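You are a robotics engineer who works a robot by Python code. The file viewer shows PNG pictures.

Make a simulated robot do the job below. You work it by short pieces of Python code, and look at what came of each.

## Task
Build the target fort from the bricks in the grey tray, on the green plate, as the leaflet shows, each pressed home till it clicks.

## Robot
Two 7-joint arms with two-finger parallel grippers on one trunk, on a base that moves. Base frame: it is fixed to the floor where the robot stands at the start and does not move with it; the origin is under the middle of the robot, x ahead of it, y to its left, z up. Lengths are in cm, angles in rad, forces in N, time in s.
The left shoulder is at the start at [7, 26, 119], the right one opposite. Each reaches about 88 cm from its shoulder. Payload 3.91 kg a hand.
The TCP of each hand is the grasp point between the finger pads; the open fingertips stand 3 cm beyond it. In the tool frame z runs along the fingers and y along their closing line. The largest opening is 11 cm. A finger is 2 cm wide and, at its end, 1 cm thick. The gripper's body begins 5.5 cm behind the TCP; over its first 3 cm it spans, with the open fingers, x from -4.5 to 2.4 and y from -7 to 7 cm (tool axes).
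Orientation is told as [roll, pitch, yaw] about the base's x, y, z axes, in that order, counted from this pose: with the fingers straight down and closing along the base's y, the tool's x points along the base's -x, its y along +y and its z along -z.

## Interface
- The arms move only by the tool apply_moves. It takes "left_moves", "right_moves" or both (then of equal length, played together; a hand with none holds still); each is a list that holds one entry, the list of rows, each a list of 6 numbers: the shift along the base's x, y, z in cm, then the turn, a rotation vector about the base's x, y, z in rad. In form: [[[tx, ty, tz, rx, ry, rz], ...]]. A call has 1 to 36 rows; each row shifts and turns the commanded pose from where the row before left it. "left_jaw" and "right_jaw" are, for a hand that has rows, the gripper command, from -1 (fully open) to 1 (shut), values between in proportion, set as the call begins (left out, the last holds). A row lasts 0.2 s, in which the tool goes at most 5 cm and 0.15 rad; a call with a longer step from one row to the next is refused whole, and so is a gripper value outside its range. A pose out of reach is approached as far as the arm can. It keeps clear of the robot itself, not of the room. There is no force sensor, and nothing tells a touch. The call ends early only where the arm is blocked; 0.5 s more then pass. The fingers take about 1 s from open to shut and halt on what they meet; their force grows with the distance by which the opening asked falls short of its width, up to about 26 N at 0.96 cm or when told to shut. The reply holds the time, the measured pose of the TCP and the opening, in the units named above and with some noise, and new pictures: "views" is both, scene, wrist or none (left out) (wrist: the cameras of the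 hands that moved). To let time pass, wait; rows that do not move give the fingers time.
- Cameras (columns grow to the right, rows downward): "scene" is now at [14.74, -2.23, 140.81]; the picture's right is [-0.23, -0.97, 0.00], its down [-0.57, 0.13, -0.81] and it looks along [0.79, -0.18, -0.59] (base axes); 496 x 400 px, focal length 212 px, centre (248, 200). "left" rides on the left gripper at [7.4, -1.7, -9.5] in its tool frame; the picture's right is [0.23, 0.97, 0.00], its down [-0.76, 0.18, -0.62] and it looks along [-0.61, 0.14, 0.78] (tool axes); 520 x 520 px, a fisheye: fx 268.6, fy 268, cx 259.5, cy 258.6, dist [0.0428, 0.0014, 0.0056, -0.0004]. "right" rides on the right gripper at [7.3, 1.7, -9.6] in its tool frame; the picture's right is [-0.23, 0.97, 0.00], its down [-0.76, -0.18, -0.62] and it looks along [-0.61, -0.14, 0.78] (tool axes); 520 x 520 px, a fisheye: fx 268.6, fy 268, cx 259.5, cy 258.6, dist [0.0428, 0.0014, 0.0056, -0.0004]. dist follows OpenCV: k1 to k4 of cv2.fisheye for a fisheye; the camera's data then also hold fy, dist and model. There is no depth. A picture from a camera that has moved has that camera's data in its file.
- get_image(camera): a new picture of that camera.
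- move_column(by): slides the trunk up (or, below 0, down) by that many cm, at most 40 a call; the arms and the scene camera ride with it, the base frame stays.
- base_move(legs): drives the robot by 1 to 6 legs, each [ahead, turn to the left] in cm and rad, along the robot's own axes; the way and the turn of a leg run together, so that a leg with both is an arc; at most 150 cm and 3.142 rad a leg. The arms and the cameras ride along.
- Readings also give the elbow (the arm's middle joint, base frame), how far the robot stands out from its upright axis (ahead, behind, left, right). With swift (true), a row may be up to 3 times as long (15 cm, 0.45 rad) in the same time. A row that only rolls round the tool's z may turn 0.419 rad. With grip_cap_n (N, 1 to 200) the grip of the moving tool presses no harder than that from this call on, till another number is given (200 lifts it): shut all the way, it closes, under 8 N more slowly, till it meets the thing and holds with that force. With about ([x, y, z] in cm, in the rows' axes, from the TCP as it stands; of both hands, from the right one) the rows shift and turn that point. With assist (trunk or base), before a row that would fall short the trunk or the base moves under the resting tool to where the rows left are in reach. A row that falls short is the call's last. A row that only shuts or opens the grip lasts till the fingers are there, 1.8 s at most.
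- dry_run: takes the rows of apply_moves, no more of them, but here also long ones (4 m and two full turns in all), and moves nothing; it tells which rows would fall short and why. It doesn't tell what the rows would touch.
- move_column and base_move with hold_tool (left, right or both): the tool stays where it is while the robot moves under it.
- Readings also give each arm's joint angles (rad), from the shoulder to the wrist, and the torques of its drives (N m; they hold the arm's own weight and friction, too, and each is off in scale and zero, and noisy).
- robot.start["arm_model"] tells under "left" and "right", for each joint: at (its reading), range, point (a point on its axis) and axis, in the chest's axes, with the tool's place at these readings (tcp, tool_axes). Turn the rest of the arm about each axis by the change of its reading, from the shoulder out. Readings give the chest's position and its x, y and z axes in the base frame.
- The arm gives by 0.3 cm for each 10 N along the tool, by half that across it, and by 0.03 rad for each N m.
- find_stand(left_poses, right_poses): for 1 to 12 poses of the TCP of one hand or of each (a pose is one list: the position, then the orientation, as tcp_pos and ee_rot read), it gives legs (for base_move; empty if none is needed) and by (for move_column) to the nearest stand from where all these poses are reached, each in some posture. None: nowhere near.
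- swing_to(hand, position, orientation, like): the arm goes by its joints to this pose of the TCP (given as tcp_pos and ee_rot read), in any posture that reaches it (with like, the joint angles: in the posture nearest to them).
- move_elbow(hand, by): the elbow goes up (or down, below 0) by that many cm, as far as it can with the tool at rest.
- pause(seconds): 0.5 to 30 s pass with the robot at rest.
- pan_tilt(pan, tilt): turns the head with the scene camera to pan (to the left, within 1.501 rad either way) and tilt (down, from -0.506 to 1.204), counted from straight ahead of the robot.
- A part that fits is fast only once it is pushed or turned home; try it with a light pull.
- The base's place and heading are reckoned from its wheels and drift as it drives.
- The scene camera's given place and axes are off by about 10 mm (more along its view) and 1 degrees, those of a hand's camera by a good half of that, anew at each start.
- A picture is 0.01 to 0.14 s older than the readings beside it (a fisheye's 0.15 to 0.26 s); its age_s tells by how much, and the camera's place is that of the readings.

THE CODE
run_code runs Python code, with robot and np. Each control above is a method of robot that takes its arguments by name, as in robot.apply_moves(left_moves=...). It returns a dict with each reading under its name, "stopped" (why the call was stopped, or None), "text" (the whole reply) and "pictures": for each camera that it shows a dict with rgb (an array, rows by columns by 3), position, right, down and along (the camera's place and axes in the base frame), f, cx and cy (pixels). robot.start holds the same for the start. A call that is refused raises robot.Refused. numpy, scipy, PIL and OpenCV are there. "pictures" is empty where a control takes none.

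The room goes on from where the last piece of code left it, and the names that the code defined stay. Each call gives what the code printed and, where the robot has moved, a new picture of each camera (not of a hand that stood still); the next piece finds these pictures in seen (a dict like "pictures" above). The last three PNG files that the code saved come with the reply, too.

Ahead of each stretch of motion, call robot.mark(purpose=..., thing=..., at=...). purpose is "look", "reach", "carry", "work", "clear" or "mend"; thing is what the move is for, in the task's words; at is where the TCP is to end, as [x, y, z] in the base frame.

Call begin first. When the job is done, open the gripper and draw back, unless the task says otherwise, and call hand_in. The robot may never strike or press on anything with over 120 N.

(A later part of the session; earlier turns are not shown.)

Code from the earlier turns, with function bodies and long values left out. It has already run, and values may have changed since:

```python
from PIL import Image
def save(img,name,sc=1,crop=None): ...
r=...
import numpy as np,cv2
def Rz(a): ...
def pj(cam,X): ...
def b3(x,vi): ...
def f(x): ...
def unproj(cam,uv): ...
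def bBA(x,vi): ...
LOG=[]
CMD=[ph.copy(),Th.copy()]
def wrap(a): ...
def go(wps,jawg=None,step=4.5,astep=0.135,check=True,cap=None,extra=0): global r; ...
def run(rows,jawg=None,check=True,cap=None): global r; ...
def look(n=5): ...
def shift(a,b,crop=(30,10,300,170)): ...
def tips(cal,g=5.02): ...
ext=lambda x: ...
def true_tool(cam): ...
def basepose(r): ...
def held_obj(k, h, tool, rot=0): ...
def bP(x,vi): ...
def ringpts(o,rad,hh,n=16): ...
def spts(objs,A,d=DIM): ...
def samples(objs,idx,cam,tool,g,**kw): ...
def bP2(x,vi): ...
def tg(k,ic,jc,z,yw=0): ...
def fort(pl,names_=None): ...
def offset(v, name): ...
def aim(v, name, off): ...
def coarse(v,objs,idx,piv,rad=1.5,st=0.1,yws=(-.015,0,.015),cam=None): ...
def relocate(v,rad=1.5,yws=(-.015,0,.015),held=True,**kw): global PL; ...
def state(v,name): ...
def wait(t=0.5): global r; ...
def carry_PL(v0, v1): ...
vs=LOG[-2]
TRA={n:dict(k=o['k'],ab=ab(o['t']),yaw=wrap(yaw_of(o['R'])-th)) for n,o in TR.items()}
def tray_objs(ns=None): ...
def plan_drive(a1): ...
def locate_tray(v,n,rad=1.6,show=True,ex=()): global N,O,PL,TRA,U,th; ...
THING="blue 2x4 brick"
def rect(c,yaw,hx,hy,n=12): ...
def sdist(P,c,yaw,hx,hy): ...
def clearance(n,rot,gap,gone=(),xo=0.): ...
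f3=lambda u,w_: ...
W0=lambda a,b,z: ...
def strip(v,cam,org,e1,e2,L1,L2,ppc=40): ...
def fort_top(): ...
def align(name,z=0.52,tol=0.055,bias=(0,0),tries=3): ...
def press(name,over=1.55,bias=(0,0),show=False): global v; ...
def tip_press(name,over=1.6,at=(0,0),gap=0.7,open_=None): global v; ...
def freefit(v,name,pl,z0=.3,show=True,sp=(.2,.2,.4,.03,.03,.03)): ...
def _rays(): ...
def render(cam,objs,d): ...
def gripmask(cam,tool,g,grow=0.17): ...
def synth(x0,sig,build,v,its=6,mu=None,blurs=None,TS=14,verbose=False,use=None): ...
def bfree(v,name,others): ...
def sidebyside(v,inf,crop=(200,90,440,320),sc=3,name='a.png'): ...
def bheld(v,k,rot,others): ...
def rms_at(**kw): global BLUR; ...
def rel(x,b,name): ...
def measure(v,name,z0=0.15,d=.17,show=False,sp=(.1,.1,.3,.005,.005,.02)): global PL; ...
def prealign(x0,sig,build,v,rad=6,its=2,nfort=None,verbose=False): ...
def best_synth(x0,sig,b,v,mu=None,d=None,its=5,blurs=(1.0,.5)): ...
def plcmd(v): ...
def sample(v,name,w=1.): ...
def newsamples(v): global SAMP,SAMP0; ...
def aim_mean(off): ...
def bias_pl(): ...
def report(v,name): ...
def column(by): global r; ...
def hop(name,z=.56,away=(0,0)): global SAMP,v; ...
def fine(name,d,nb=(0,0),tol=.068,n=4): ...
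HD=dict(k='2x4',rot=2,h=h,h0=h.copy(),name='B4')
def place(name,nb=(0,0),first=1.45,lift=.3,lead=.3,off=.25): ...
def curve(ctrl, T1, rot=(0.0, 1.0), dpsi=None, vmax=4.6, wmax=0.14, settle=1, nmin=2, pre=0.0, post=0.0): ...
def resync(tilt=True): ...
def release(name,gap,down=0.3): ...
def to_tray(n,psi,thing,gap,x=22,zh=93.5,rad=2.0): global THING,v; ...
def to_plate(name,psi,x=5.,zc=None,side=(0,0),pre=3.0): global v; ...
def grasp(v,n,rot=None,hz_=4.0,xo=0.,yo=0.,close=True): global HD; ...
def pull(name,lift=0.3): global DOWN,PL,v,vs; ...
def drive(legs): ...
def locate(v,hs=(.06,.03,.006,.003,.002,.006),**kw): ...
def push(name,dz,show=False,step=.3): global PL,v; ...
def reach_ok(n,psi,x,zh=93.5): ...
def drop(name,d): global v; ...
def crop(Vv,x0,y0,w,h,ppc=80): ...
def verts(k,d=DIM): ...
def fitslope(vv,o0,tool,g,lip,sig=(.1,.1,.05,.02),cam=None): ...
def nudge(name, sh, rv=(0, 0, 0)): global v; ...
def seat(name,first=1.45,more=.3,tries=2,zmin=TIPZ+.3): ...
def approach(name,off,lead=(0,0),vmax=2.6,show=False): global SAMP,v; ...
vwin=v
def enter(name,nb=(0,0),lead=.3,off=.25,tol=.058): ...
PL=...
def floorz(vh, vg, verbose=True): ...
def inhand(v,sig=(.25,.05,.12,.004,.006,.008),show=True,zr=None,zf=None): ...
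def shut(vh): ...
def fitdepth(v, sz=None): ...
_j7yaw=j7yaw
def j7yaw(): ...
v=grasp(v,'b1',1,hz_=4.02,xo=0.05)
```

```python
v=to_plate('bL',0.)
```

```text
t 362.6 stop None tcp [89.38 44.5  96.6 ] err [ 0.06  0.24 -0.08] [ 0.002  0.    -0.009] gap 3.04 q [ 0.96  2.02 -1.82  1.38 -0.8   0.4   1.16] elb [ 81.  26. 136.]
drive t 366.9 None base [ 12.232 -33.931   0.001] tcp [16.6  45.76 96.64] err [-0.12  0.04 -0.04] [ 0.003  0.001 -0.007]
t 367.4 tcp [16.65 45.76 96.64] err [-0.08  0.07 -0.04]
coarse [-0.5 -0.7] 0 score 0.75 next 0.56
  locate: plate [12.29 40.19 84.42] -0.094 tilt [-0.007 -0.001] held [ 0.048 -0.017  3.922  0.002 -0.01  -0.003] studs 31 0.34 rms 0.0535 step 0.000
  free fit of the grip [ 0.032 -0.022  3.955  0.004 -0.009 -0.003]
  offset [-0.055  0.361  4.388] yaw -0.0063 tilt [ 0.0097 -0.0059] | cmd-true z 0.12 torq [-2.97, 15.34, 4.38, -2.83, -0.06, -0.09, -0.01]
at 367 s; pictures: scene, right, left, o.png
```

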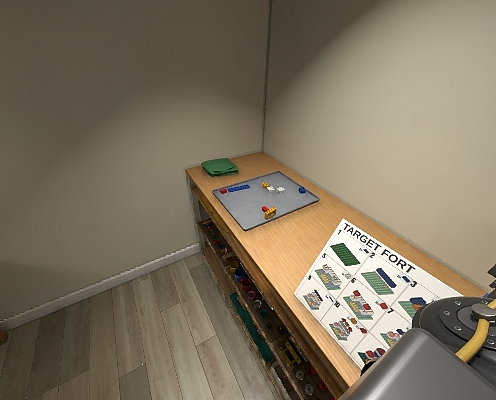

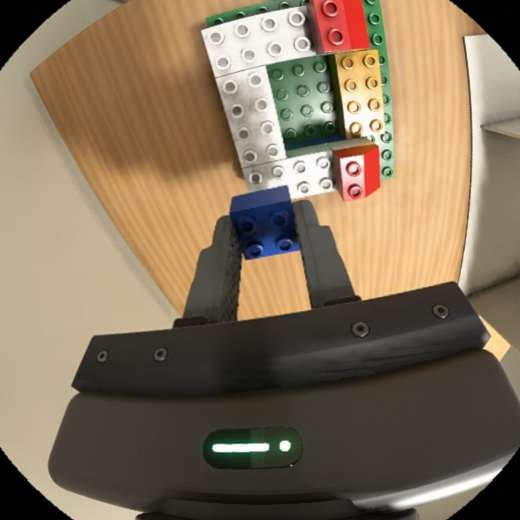

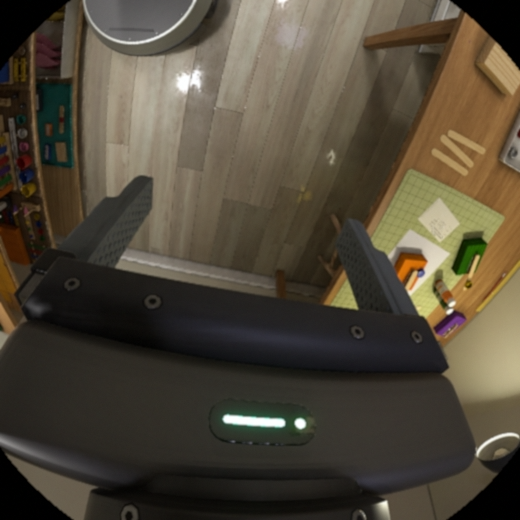

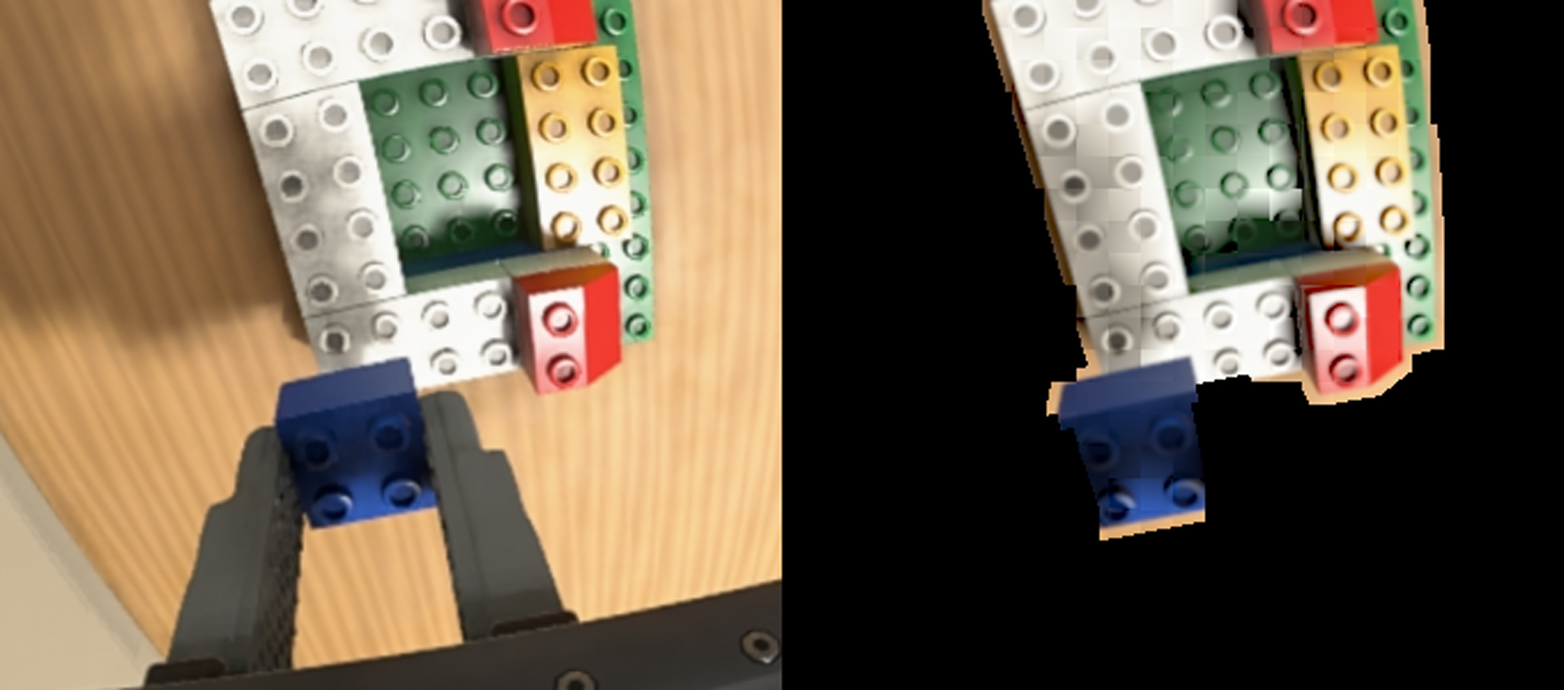

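```python
d,ok=enter('bL');print(ok)
```

```text
samples [([0.055, -0.361, -4.388], 0.0063)]
t 368.5 stop None tcp [16.67 45.54 92.81] err [ 0.07 -0.09 -0.1 ] [ 0.002 -0.002 -0.004] gap 3.04 q [ 1.03  1.97 -1.96  1.35 -0.71  0.38  1.18] elb [  9.  28. 134.]
  locate: plate [12.27 40.08 84.46] -0.095 tilt [-0.003  0.001] held [ 0.05  -0.013  3.922  0.001 -0.01  -0.003] studs 23 0.44 rms 0.0542 step 0.001
  free fit of the grip [ 0.033 -0.018  3.954  0.001 -0.009 -0.004]
  samples [([0.053, -0.357, -4.389], 0.0063)]
  samples [([0.053, -0.357, -4.389], 0.0063), ([0.009, -0.471, -4.31], 0.0028)]
  >> bL: off [0.048 0.111 0.572] yaw 0.0035 tilt [ 0.01  -0.003] | give -0.13 J2 14.6 | grip z 3.922
t 369.1 stop None tcp [16.63 45.55 92.53] err [ 0.06 -0.19 -0.34] [ 0.002 -0.002 -0.002] gap 3.04 q [ 1.03  1.97 -1.97  1.35 -0.71  0.37  1.18] elb [  9.  28. 134.]
  locate: plate [12.4  40.13 84.42] -0.095 tilt [-0.006  0.001] held [ 0.047 -0.015  3.923  0.001 -0.011 -0.004] studs 23 0.44 rms 0.0552 step 0.001
  samples [([0.053, -0.357, -4.389], 0.0063), ([0.009, -0.471, -4.31], 0.0028), ([-0.009, -0.432, -4.3], 0.0008)]
  >> bL: off [ 0.032 -0.001  0.523] yaw 0.0032 tilt [ 0.01  -0.004] | give -0.27 J2 14.1 | grip z 3.923
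column t 369.9 None chest 129.07 -> 128.62 [-79.5, 14.5] tcp [16.8  45.47 92.41] err [ 0.15 -0.03  0.09]
  locate: plate [12.32 40.26 84.36] -0.094 tilt [-0.005 -0.001] held [ 0.047 -0.013  3.922  0.    -0.011 -0.004] studs 23 0.42 rms 0.0549 step 0.001
  >> bL: off [-0.016 -0.016  0.291] yaw 0.0026 tilt [ 0.014 -0.005] | give 0.08 J2 12.8 | grip z 3.922
True
at 370 s; pictures: scene, right, left
```

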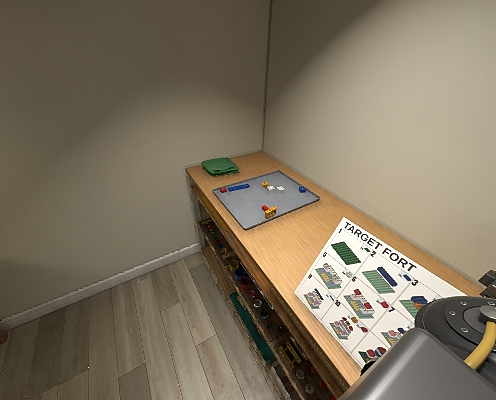

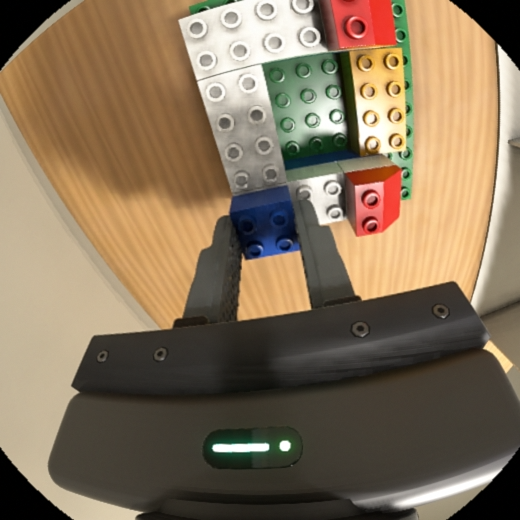

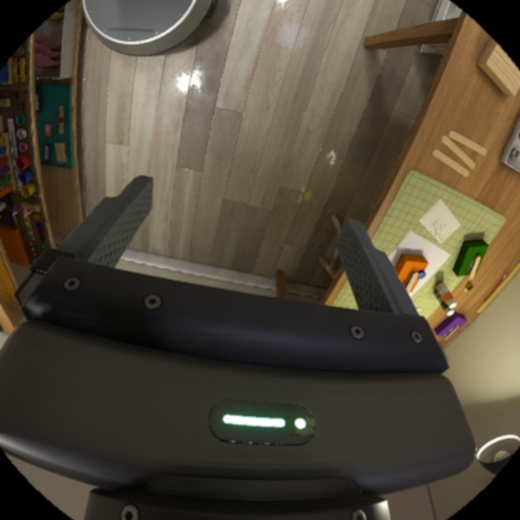

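```python
def push(name,dz,show=False,step=.3):
    global v,PL
    n=int(np.ceil(dz/step));run([[0,0,-dz/n,0,0,0]]*n+[[0.]*6]*2,check=False)
    z0=v['tool'][0][2]-PL[2]
    v=locate(look(),hs=(.04,.03,.05,.005,.008,.006),show=show);HD['h0']=HD['h'].copy();print('  hand sank %.3f'%(z0-(v['tool'][0][2]-PL[2])));return report(v,name)
ok=seat('bL',1.0,tries=1);print(ok)
if ok: ok=pull('bL');print(ok)
```

```text
t 371.1 stop None tcp [16.58 45.47 92.11] err [-0.03 -0.15  0.79] [ 0.    -0.002 -0.004] gap 3.04 q [ 1.04  1.96 -1.98  1.34 -0.7   0.37  1.18] elb [  9.  28. 133.]
  locate: plate [12.31 40.15 84.45] -0.094 tilt [-0.004 -0.001] held [ 0.04  -0.017  3.942 -0.001 -0.007 -0.006] studs 21 0.39 rms 0.0551 step 0.004
  hand sank 0.294
  >> bL: off [-0.021 -0.005 -0.022] yaw 0.0040 tilt [ 0.008 -0.007] | give 0.82 J2 8.0 | grip z 3.942
True
t 372.4 stop None tcp [16.69 45.38 92.25] err [ 0.01 -0.02 -0.19] [ 0.002 -0.001 -0.002] gap 3.04 q [ 1.03  1.97 -1.96  1.36 -0.71  0.37  1.18] elb [  9.  28. 134.]
  locate: plate [12.28 40.14 84.49] -0.094 tilt [-0.01   0.003] held [ 0.04  -0.013  3.943 -0.001 -0.007 -0.006] studs 21 0.40 rms 0.0549 step 0.001
  >> bL: off [-0.02  -0.009 -0.019] yaw 0.0047 tilt [ 0.006 -0.004] | give -0.21 J2 14.8 | grip z 3.943
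  pull: hand rose 0.09, piece over its seat -0.019
True
at 372 s; pictures: scene
```

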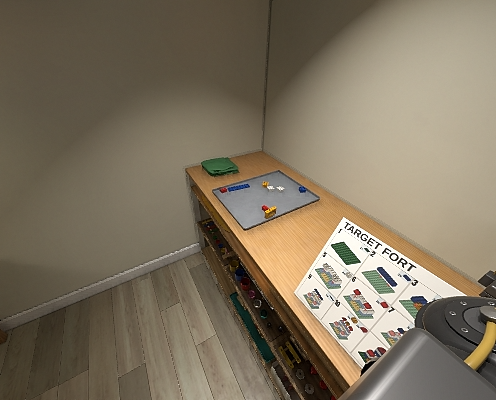

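```python
def givez(q): return float(np.mean([q['read'][0][2],q['tool'][0][2]])-q['cmd'][0][2])
def pull(name,lift=0.3):
    global v,PL,vs,DOWN
    free=[givez(q) for q in LOG[-8:] if 'xs' in q and q['r']['t']>r['t']-8 and offset(q,name)[0][2]>.42]
    g0=float(np.clip(np.mean(free[-2:]),-.3,.3)) if free else 0.
    vs=v;dz=givez(v)-g0+lift;n=int(np.ceil(dz/.6))
    run([[0,0,dz/n,0,0,0]]*n+[[0.]*6]*2,check=False)
    v=look();PL=carry_PL(vs,v);v=locate(v);d=report(v,name)
    rise=np.mean([v['read'][0][2],v['tool'][0][2]])-np.mean([vs['read'][0][2],vs['tool'][0][2]]);print('  pull: hand rose %.2f, piece over its seat %.3f (free give %.2f)'%(rise,d[2],g0))
    DOWN=float(.5*(rise+lift)+0.05);PL[2]=84.42;return abs(d[2])<0.09
v1=v;run([[0,0,.25,0,0,0]]+[[0.]*6]*2,check=False);v=look();PL[2]=84.49;PL=carry_PL(v1,v);v=locate(v);d=report(v,'bL');PL[2]=84.42;DOWN=.38
print(clearance('win',0,2.8),[ (x,reach_ok('win',np.radians(99.6),x)) for x in (22,26)])
```

```text
t 373.0 stop None tcp [16.59 45.47 92.46] err [-0.02 -0.15 -0.23] [ 0.002 -0.001 -0.002] gap 3.04 q [ 1.02  1.98 -1.96  1.36 -0.71  0.37  1.18] elb [  9.  28. 134.]
  locate: plate [12.2  40.14 84.76] -0.093 tilt [-0.008  0.003] held [ 0.041 -0.014  3.943 -0.001 -0.007 -0.007] studs 22 0.40 rms 0.0555 step 0.000
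  >> bL: off [-0.02  -0.008 -0.02 ] yaw 0.0049 tilt [ 0.005 -0.004] | give -0.22 J2 13.7 | grip z 3.943
(0.11, 'rim') [(22, 'every row is in reach'), (26, 'every row is in reach')]
at 373 s; pictures: scene
```

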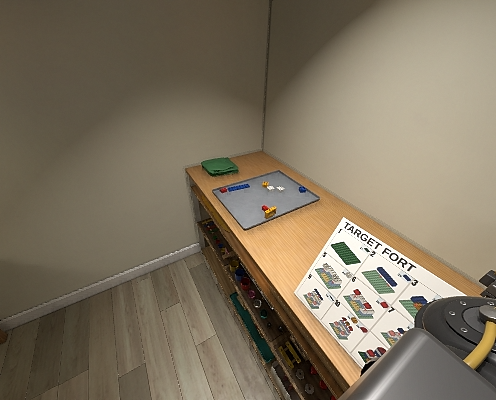

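```python
release('bL',4.0,down=DOWN)
v=to_tray('win',np.radians(99.6),"orange window",3.0,x=24,zh=94.0)
print(TRA['win'],clearance('win',0,3.0))
```

```text
t 373.5 stop None tcp [16.55 45.5  92.19] err [-0.04 -0.19 -0.12] [ 0.001  0.    -0.002] gap 3.04 q [ 1.03  1.97 -1.97  1.35 -0.7   0.37  1.18] elb [  9.  28. 134.]
t 374.1 stop None tcp [16.55 45.5  92.18] err [-0.04 -0.2  -0.13] [ 0.001 -0.002 -0.006] gap 4.04 q [ 1.03  1.97 -1.97  1.35 -0.7   0.37  1.19] elb [  9.  28. 134.]
t 377.7 stop None tcp [36.03 36.19 95.12] err [ 0.06  0.13 -0.26] [-0.003  0.    -0.003] gap 4.04 q [ 0.62  1.81 -1.21  1.67 -0.98  0.13 -0.21] elb [ 17.  29. 134.]
drive t 380.8 None base [ 63.293 -34.355   0.004] tcp [86.94 35.9  95.25] err [-0.12 -0.25 -0.13] [-0.001 -0.001 -0.004]
t 382.5 stop None tcp [87.09 21.84 93.9 ] err [-0.04 -0.03 -0.1 ] [-0.003 -0.003 -0.006] gap 2.94 q [ 0.62  1.77 -1.18  2.16 -1.01 -0.16  0.23] elb [ 69.  29. 133.]
tray: coarse 0.76/0.58 shift [ 0.098 -0.675 -0.113 -0.005] tilt [ 0.0009 -0.002 ] own [-0.012 -0.004  0.005] max other [0.012 0.006 0.005] n 443 med 0.16 inl 0.92 base [ 63.319 -34.857   0.008]
{'k': 'win', 'ab': array([87.125 , 21.8254, 84.0367]), 'yaw': np.float64(-1.4057539328252568)} (-0.01, 'rim')
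at 382 s; pictures: scene, right, left, o.png
```

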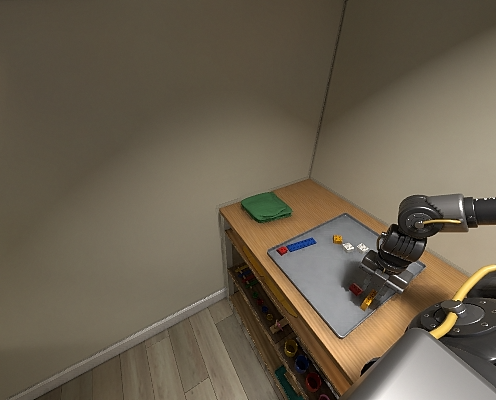

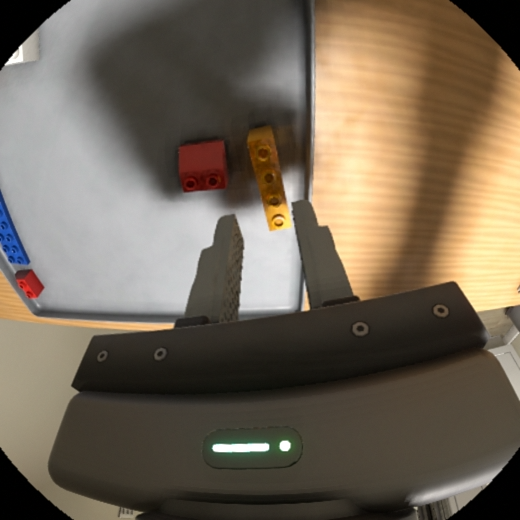

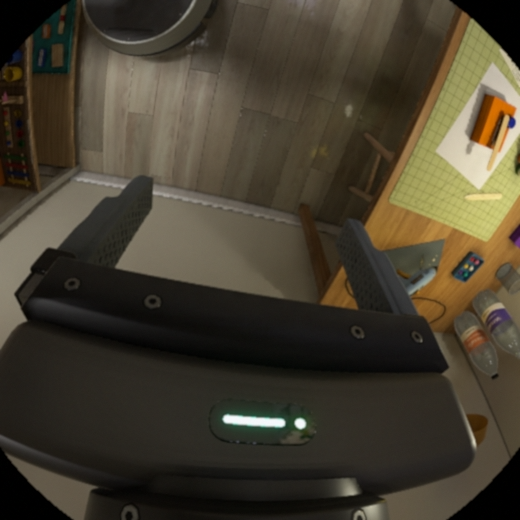

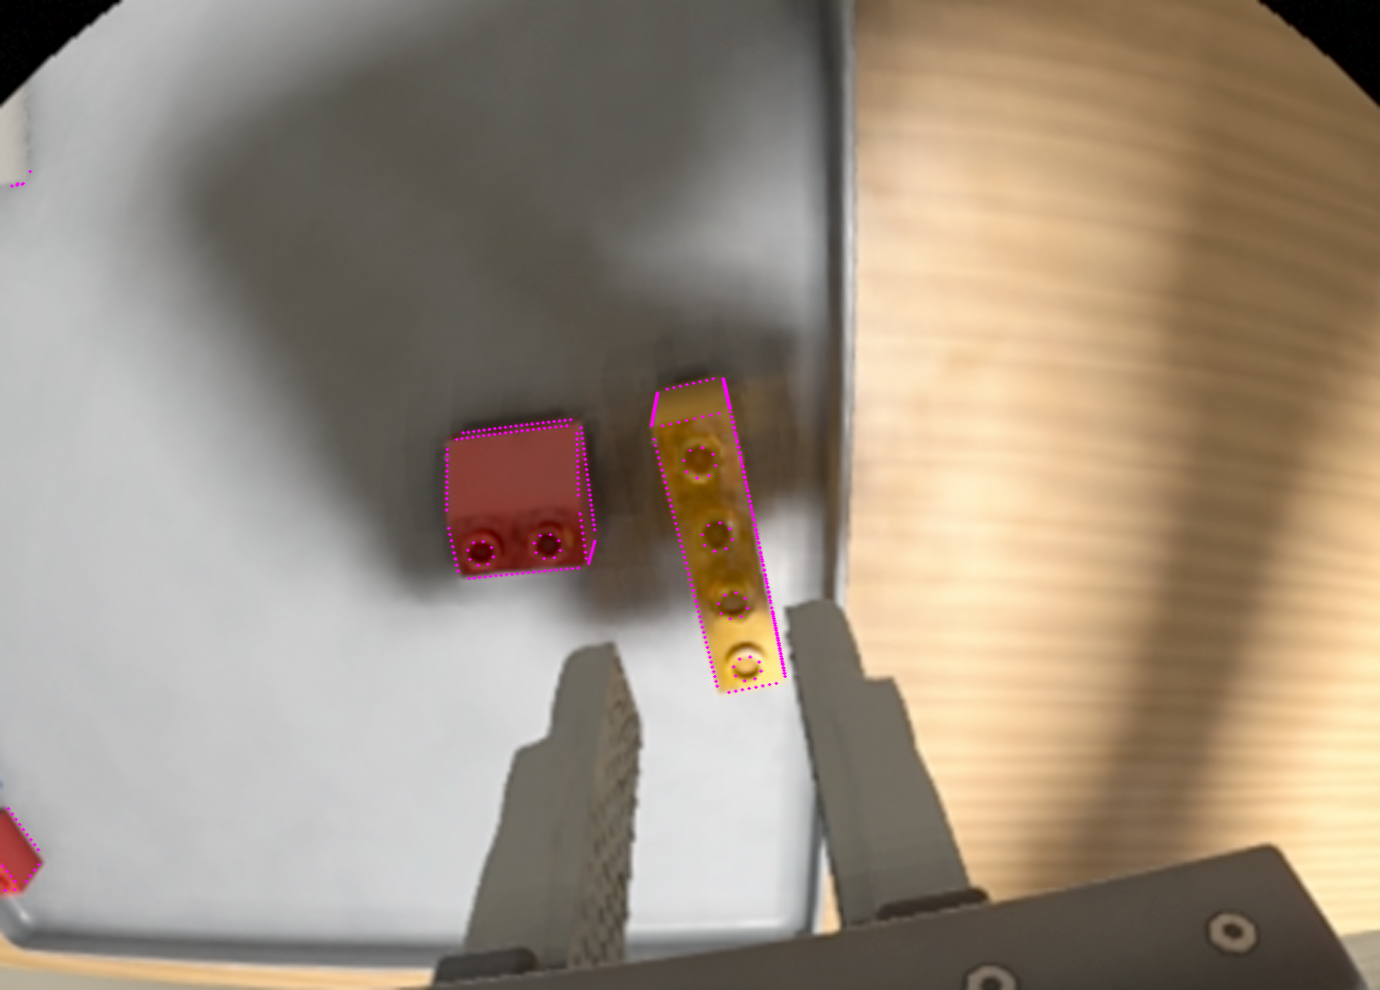

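```python
def winview(q,cam,o,sc=7,W_=60):
    c=pj(cam,(o['t']+[0,0,1.9])[None])[0];x0,y0=int(c[0]-W_),int(c[1]-W_-10);x0=min(max(x0,0),520-2*W_);y0=max(y0,0)
    im=cv2.resize(np.ascontiguousarray(q['rgb'][y0:y0+2*W_+20,x0:x0+2*W_]),None,fx=sc,fy=sc,interpolation=cv2.INTER_CUBIC);im=((im/255.)**(1/1.4)*255).astype(np.uint8)
    for yy,col in ((0,(255,0,255)),(.8,(0,255,255)),(-.8,(0,255,0))):
        for z in (.64,):
            X=np.array([[x,yy,z] for x in np.linspace(-2.7,2.7,12)])@o['R'].T+o['t']
            for u,w in (pj(cam,X)-[x0,y0]+.5)*sc-.5: cv2.circle(im,(int(u),int(w)),2,col,-1)
    return im
o=[o for o in vwin['objs'] if o['k']=='win'][0]
a=winview(vwin,vwin['cam'],o,6)
cands=[]
for q in LOG:
    if 'objs' in q and 'obj' in q:
        for o in q['objs']:
            if o['k']=='win':
                c=(q['cam'][0]-o['t'])@o['R'];uv=pj(q['cam'],(o['t']+[0,0,1.9])[None])[0]
                if 0<uv[0]<520 and 0<uv[1]<330: cands.append((q['r']['t'],c.round(1),uv.round(0)))
for c in cands: print(c)
Image.fromarray(a).save('a.png')
```

```text
(54.4, array([27.7, -4.6, 19.8]), array([419., 307.]))
(121.6, array([14.1,  8.3, 19.8]), array([473., 132.]))
(172.3, array([-2.3,  9.3, 19.1]), array([395., 134.]))
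(226.2, array([ 8.9, 18.3, 19.2]), array([502., 166.]))
(276.9, array([-2.8, 18.9, 19.4]), array([514.,  10.]))
(327.0, array([ 7.2, 10.2, 19.2]), array([399., 186.]))
(382.5, array([ 6.8, -0.8, 19.7]), array([270., 177.]))
at 382 s; pictures: a.png
```

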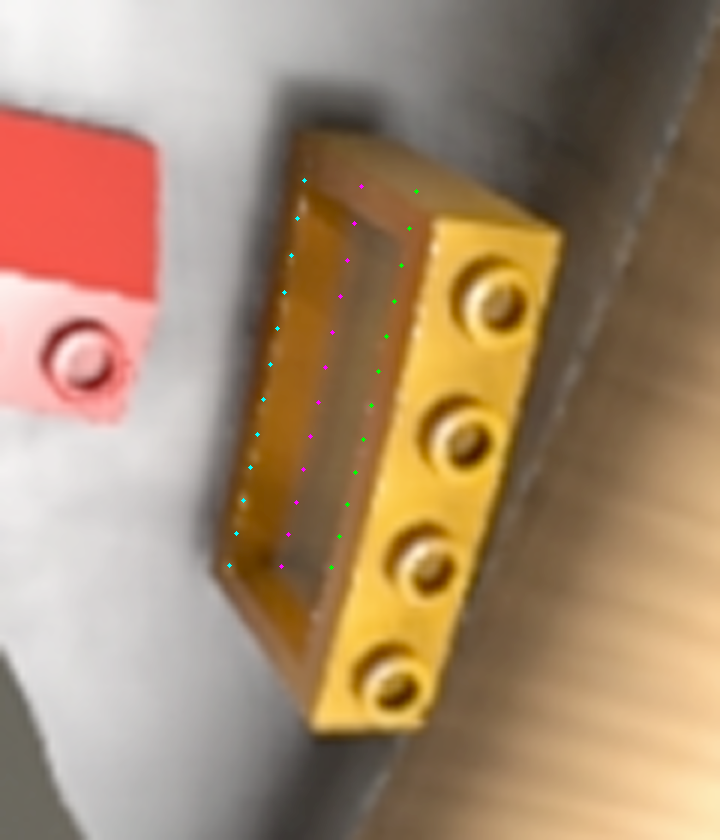

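```python
v=grasp(v,'win',0,hz_=5.35,xo=0.05)
```

```text
grasp shift [ 0.1  -0.89 -4.52] turn -0.002 rot 2
t 383.6 stop None tcp [87.08 22.09 89.31] err [ 0.1  -0.03 -0.17] [-0.003  0.    -0.004] gap 2.94 q [ 0.56  1.71 -1.28  2.06 -0.88 -0.21  0.15] elb [ 71.  29. 131.]
t 384.3 stop None tcp [87.07 22.09 89.3 ] err [ 0.09 -0.03 -0.18] [-0.001  0.001 -0.004] gap 1.45 q [ 0.56  1.71 -1.28  2.06 -0.88 -0.21  0.15] elb [ 71.  29. 131.]
floor: edges [-0.097 -0.025  5.313] sd 0.050 n 173 render [-0.093 -0.01   5.308] sd 0.022
in hand: by readings 5.273 floor 5.313 edges [-0.006 -0.003  5.136 -0.    -0.     0.004] sd z 0.053 n 172 med 0.23 inl 0.79 | render [-0.125 -0.034  5.309 -0.001 -0.011  0.002] rms 0.063 gap 1.45
at 384 s; pictures: scene, right, h.png
```

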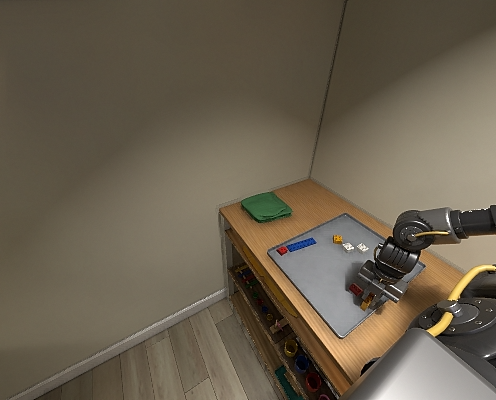

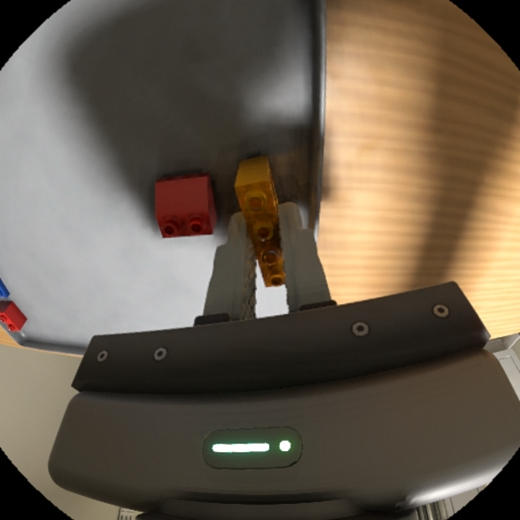

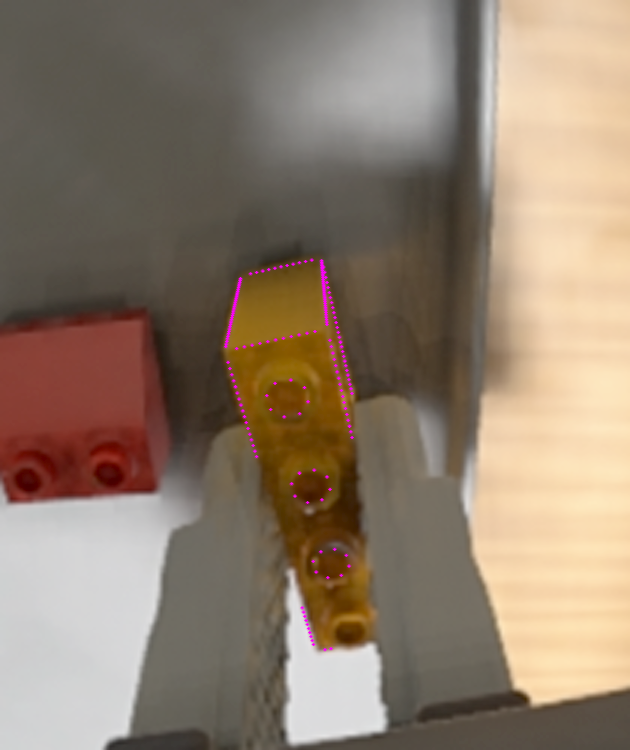

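```python
HD['h'][[0,2]]=[-.11,5.28];HD['h0'][[0,2]]=[-.11,5.28]
v=to_plate('win',0.,side=(.5,0))
```

```text
t 388.0 stop None tcp [69.15 45.3  97.72] err [ 0.12  0.12 -0.32] [-0.003  0.002 -0.002] gap 1.45 q [ 0.83  2.03 -1.73  1.39 -0.78  0.43  1.19] elb [ 61.  27. 138.]
drive t 391.4 None base [  6.722 -34.635  -0.003] tcp [11.56 46.01 97.78] err [ 0.27 -0.3  -0.26] [-0.003  0.005  0.001]
t 391.9 tcp [11.49 46.02 97.79] err [ 0.22 -0.35 -0.25]
coarse [0.7 0.4] 0 score 0.81 next 0.60
  locate: plate [12.97 40.3  84.44] -0.09 tilt [-0.006 -0.002] held [-0.105 -0.032  5.27  -0.003 -0.011  0.001] studs 26 0.32 rms 0.0518 step 0.001
  free fit of the grip [-0.005 -0.01   5.123 -0.001 -0.007  0.   ]
  offset [0.902 0.266 4.296] yaw -0.0050 tilt [ 0.0077 -0.0021] | cmd-true z -0.05 torq [-2.63, 17.74, 4.67, -2.99, -0.26, -0.14, -0.01]
at 392 s; pictures: scene, right, left, o.png
```

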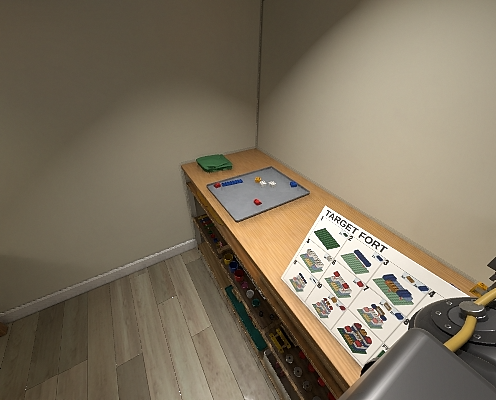

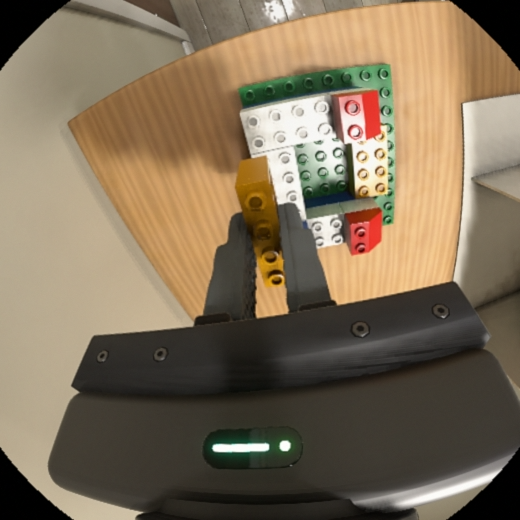

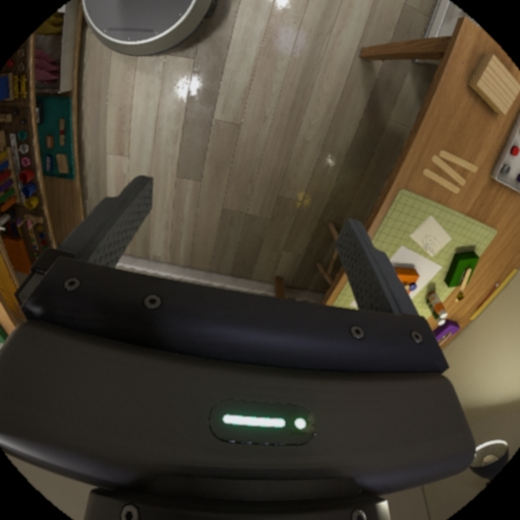

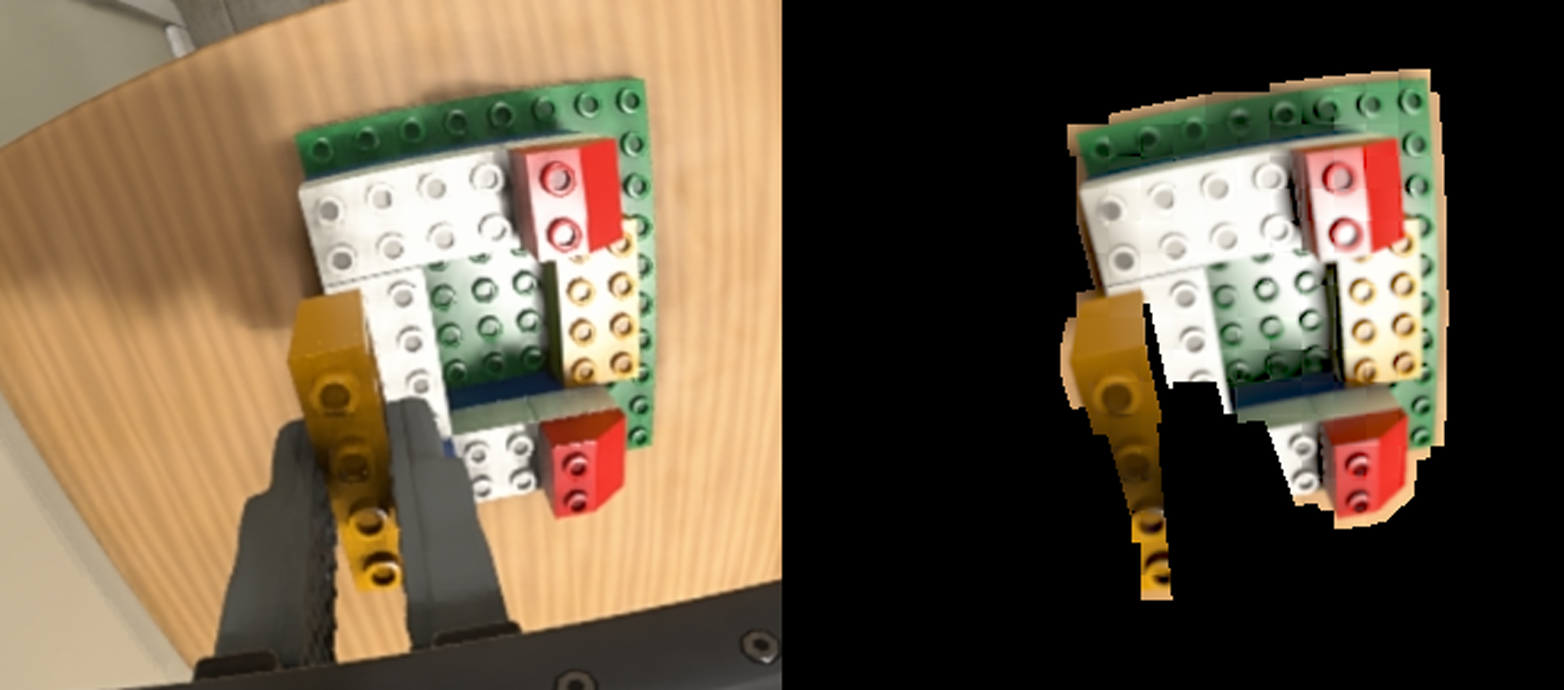

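```python
HD['h']=np.array([-.02,-.014,5.14,-.001,-.009,0.]);HD['h0']=HD['h'].copy();v=locate(v);HD['h0']=HD['h'].copy()
d,ok=enter('win',nb=(-1,0));print(ok)
```

```text
locate: plate [12.97 40.3  84.44] -0.09 tilt [-0.006 -0.002] held [-0.014 -0.009  5.137 -0.002 -0.008 -0.   ] studs 28 0.36 rms 0.0513 step 0.001
  samples [([-0.992, -0.242, -4.43], 0.0038)]
t 393.6 stop None tcp [12.08 45.91 94.03] err [-0.15 -0.13 -0.04] [-0.003  0.003 -0.002] gap 1.45 q [ 0.89  1.96 -1.84  1.36 -0.71  0.4   1.22] elb [  4.  28. 135.]
  locate: plate [12.78 40.15 84.38] -0.088 tilt [-0.005 -0.001] held [-0.018  0.001  5.136 -0.005 -0.008 -0.002] studs 22 0.39 rms 0.0540 step 0.002
  free fit of the grip [-0.018  0.003  5.136 -0.005 -0.008 -0.002]
  samples [([-0.989, -0.232, -4.43], 0.0021)]
  samples [([-0.989, -0.232, -4.43], 0.0021), ([-0.945, -0.282, -4.41], 0.0057)]
  >> win: off [0.203 0.041 0.73 ] yaw -0.0019 tilt [ 0.003 -0.001] | give -0.03 J2 17.4 | grip z 5.136
t 394.3 stop None tcp [12.29 46.03 93.93] err [-0.08 -0.24  0.03] [-0.002  0.001 -0.005] gap 1.45 q [ 0.89  1.95 -1.84  1.36 -0.71  0.4   1.22] elb [  4.  28. 135.]
  locate: plate [12.87 40.18 84.49] -0.089 tilt [-0.006  0.001] held [-0.022 -0.003  5.138 -0.003 -0.009 -0.003] studs 23 0.34 rms 0.0547 step 0.002
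  samples [([-0.989, -0.232, -4.43], 0.0021), ([-0.945, -0.282, -4.41], 0.0057), ([-1.051, -0.239, -4.43], 0.0058)]
  >> win: off [ 0.106 -0.028  0.573] yaw -0.0013 tilt [ 0.003 -0.002] | give 0.07 J2 16.4 | grip z 5.138
t 395.1 stop None tcp [12.38 45.88 93.88] err [-0.14 -0.08 -0.01] [-0.001  0.003  0.006] gap 1.45 q [ 0.89  1.95 -1.84  1.36 -0.7   0.4   1.22] elb [  4.  28. 135.]
  locate: plate [12.89 40.29 84.3 ] -0.088 tilt [-0.004  0.   ] held [-0.019 -0.004  5.137 -0.004 -0.008 -0.002] studs 23 0.38 rms 0.0547 step 0.001
  samples [([-0.989, -0.232, -4.43], 0.0021), ([-0.945, -0.282, -4.41], 0.0057), ([-1.051, -0.239, -4.43], 0.0058), ([-1.007, -0.13, -4.4], -0.0022)]
  >> win: off [ 0.016 -0.12   0.536] yaw 0.0074 tilt [ 0.002 -0.001] | give -0.06 J2 16.6 | grip z 5.137
t 395.8 stop None tcp [12.37 45.9  93.85] err [-0.16 -0.05 -0.05] [-0.001  0.003 -0.002] gap 1.45 q [ 0.89  1.95 -1.84  1.36 -0.71  0.4   1.23] elb [  4.  28. 135.]
  locate: plate [13.01 40.32 84.42] -0.089 tilt [-0.006  0.002] held [-0.021 -0.003  5.139 -0.004 -0.009 -0.002] studs 23 0.42 rms 0.0543 step 0.001
  samples [([-0.989, -0.232, -4.43], 0.0021), ([-0.945, -0.282, -4.41], 0.0057), ([-1.051, -0.239, -4.43], 0.0058), ([-1.007, -0.13, -4.4], -0.0022), ([-1.044, -0.159, -4.364], 0.0042)]
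  >> win: off [ 0.053 -0.04   0.511] yaw -0.0022 tilt [ 0.002 -0.001] | give -0.04 J2 16.7 | grip z 5.139
column t 396.6 None chest 128.65 -> 128.11 [-79.1, 14.9] tcp [12.35 45.98 93.65] err [-0.13 -0.13  0.29]
  locate: plate [12.94 40.28 84.39] -0.092 tilt [-0.008 -0.001] held [-0.028 -0.001  5.137 -0.005 -0.011 -0.001] studs 24 0.42 rms 0.0561 step 0.001
  >> win: off [-0.01  -0.034  0.273] yaw 0.0002 tilt [ 0.006 -0.004] | give 0.27 J2 14.7 | grip z 5.137
True
at 397 s; pictures: scene, right, left
```

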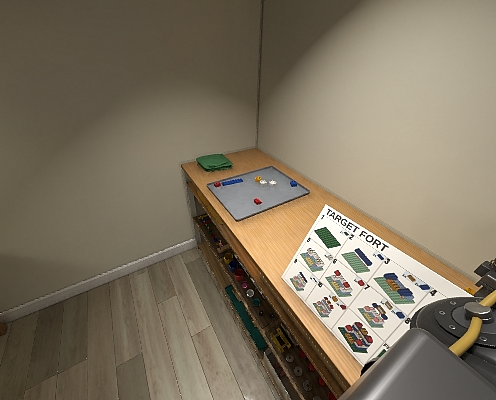

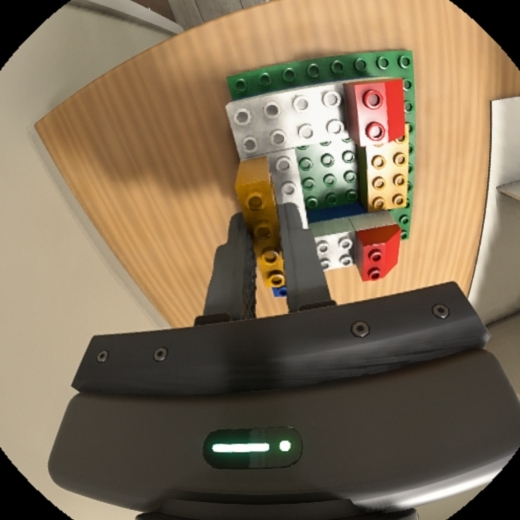

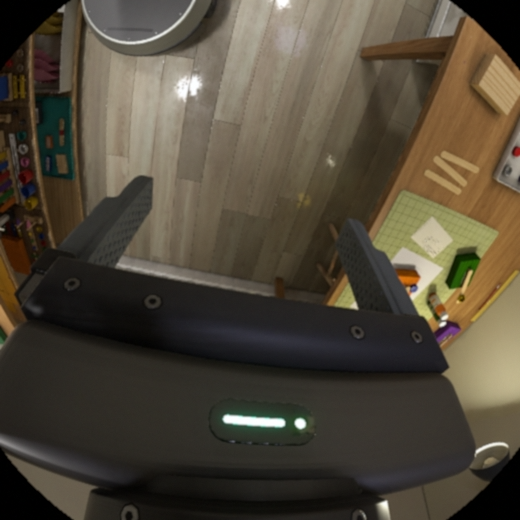

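```python
ok=seat('win',1.0,tries=1);print(ok)
if ok: ok=pull('win');print(ok)
```

```text
t 397.9 stop None tcp [12.38 45.85 93.37] err [-0.18 -0.    1.01] [-0.007 -0.    -0.001] gap 1.45 q [ 0.89  1.95 -1.85  1.35 -0.7   0.4   1.23] elb [  5.  28. 134.]
  locate: plate [12.86 40.29 84.38] -0.093 tilt [-0.006 -0.   ] held [-0.029  0.012  5.137 -0.008 -0.01  -0.003] studs 21 0.31 rms 0.0560 step 0.005
  hand sank 0.279
  >> win: off [-0.018 -0.042 -0.006] yaw 0.0013 tilt [ 0.004 -0.006] | give 0.98 J2 9.9 | grip z 5.137
True
t 399.3 stop None tcp [12.31 46.04 93.6 ] err [-0.13 -0.2  -0.09] [-0.005  0.001 -0.002] gap 1.45 q [ 0.88  1.96 -1.83  1.36 -0.71  0.4   1.22] elb [  4.  28. 135.]
  locate: plate [13.09 40.28 84.53] -0.091 tilt [0.011 0.01 ] held [-0.033  0.015  5.136 -0.009 -0.011 -0.003] studs 23 0.32 rms 0.0550 step 0.001
  >> win: off [-0.026 -0.052  0.008] yaw 0.0024 tilt [0.005 0.022] | give -0.15 J2 16.9 | grip z 5.136
  pull: hand rose 0.20, piece over its seat 0.008 (free give -0.05)
True
at 399 s; pictures: scene
```

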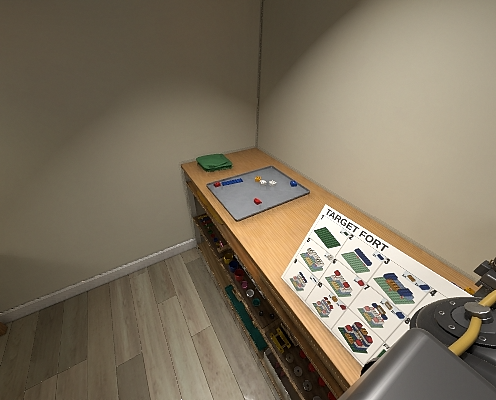

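```python
PLk=PL.copy();hk=HD['h'].copy()
for q in LOG[-3:]:
    qq=dict(q);PL=q['PL'].copy();HD['h']=q['h'].copy();HD['h0']=q['h'].copy()
    for _ in range(3): qq=locate(qq,hs=(.06,.1,.02,.03,.02,.01),quiet=True)
    print(q['r']['t'],HD['h'].round(3),qq['xs'][4:6].round(3));report(qq,'win')
PL=PLk;HD['h']=hk;HD['h0']=hk.copy()
save(np.hstack([q['rgb'][90:300,200:320] for q in LOG[-3:]]),'a.png',4)
```

```text
396.6 [-0.044  0.005  5.145 -0.006 -0.014 -0.001] [-0.008 -0.001]
  >> win: off [-0.026 -0.04   0.265] yaw 0.0009 tilt [ 0.009 -0.003] | give 0.27 J2 14.7 | grip z 5.145
397.9 [-0.036  0.024  5.141 -0.011 -0.011 -0.004] [-0.006 -0.   ]
  >> win: off [-0.026 -0.054 -0.01 ] yaw 0.0024 tilt [ 0.005 -0.003] | give 0.98 J2 9.9 | grip z 5.141
399.3 [-0.042  0.018  5.14  -0.009 -0.013 -0.004] [0.011 0.01 ]
  >> win: off [-0.034 -0.054  0.005] yaw 0.0031 tilt [0.006 0.023] | give -0.15 J2 16.9 | grip z 5.140
at 399 s; pictures: a.png
```

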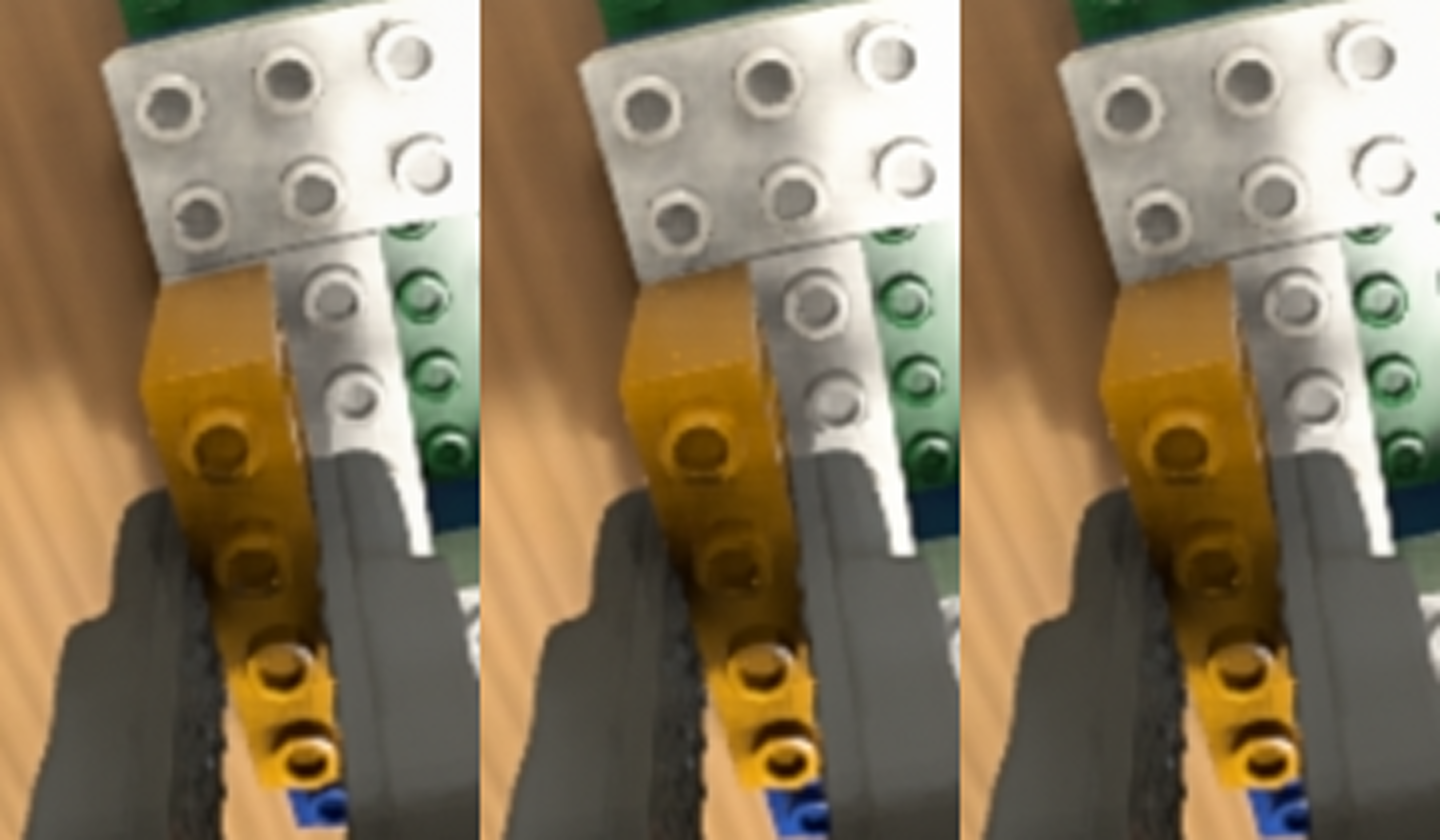

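```python
print(reach_ok('b2',np.radians(67),20),clearance('b2',0,4.0,xo=.2),clearance('b2',0,4.0,xo=-.2))
robot.mark(purpose="work",thing=THING,at=[float(x) for x in CMD[0]-[0,0,.3]])
run([[0,0,-.45,0,0,0],[0,0,-.45,0,0,0],[0.]*6],check=False);v=look();PL[2]=84.42;v=locate(v);d=report(v,'win')
assert abs(d[2])<.06 and abs(offset(v,'win')[2][1])<.015
release('win',2.6,down=-.55)
v=to_tray('b2',np.radians(67),"blue 2x2 brick",4.0,x=20)
print(TRA['b2'],clearance('b2',0,4.0))
```

```text
every row is in reach (0.09, 'rim') (0.46, 'rim')
t 399.9 stop None tcp [12.5  45.97 93.3 ] err [-0.01 -0.04  0.51] [-0.007 -0.    -0.002] gap 1.45 q [ 0.89  1.95 -1.85  1.35 -0.7   0.4   1.23] elb [  4.  28. 134.]
  locate: plate [12.88 40.32 84.38] -0.091 tilt [-0.003 -0.001] held [-0.033  0.02   5.136 -0.009 -0.011 -0.004] studs 21 0.35 rms 0.0550 step 0.001
  >> win: off [-0.026 -0.053 -0.008] yaw 0.0035 tilt [0.006 0.003] | give 0.51 J2 14.2 | grip z 5.136
t 400.5 stop None tcp [12.49 46.01 93.3 ] err [-0.   -0.08 -0.04] [-0.004  0.001 -0.002] gap 1.45 q [ 0.89  1.95 -1.84  1.36 -0.7   0.4   1.23] elb [  4.  28. 135.]
t 401.4 stop None tcp [12.33 45.82 93.38] err [-0.24 -0.01  0.04] [-0.005  0.001 -0.002] gap 2.56 q [ 0.89  1.95 -1.84  1.36 -0.7   0.4   1.23] elb [  4.  28. 134.]
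t 404.3 stop None tcp [26.84 50.48 97.15] err [ 0.17 -0.07 -0.11] [-0.001  0.006  0.   ] gap 2.56 q [-0.04  1.7  -0.65  0.91 -1.08  0.51 -0.18] elb [ 16.  29. 131.]
drive t 407.9 None base [ 73.95  -34.623   0.003] tcp [94.35 50.1  97.15] err [-0.16  0.04 -0.11] [-0.004  0.007 -0.005]
t 409.8 stop None tcp [95.21 50.67 93.29] err [ 0.03 -0.17 -0.21] [-0.003  0.003 -0.008] gap 4.05 q [-0.68  1.7  -0.23  0.88 -0.84  0.62 -0.  ] elb [ 86.  29. 129.]
tray: coarse 0.65/0.41 shift [-0.033  0.031 -0.069  0.   ] tilt [-0.0019 -0.0005] own [-0.002 -0.049  0.   ] max other [0.002 0.049 0.001] n 204 med 0.18 inl 0.87 base [ 73.909 -34.57    0.003]
{'k': '2x2', 'ab': array([95.2527, 50.5443, 84.0806]), 'yaw': np.float64(-1.962597060459406)} (0.24, 'rim')
at 410 s; pictures: scene, right, left, o.png
```

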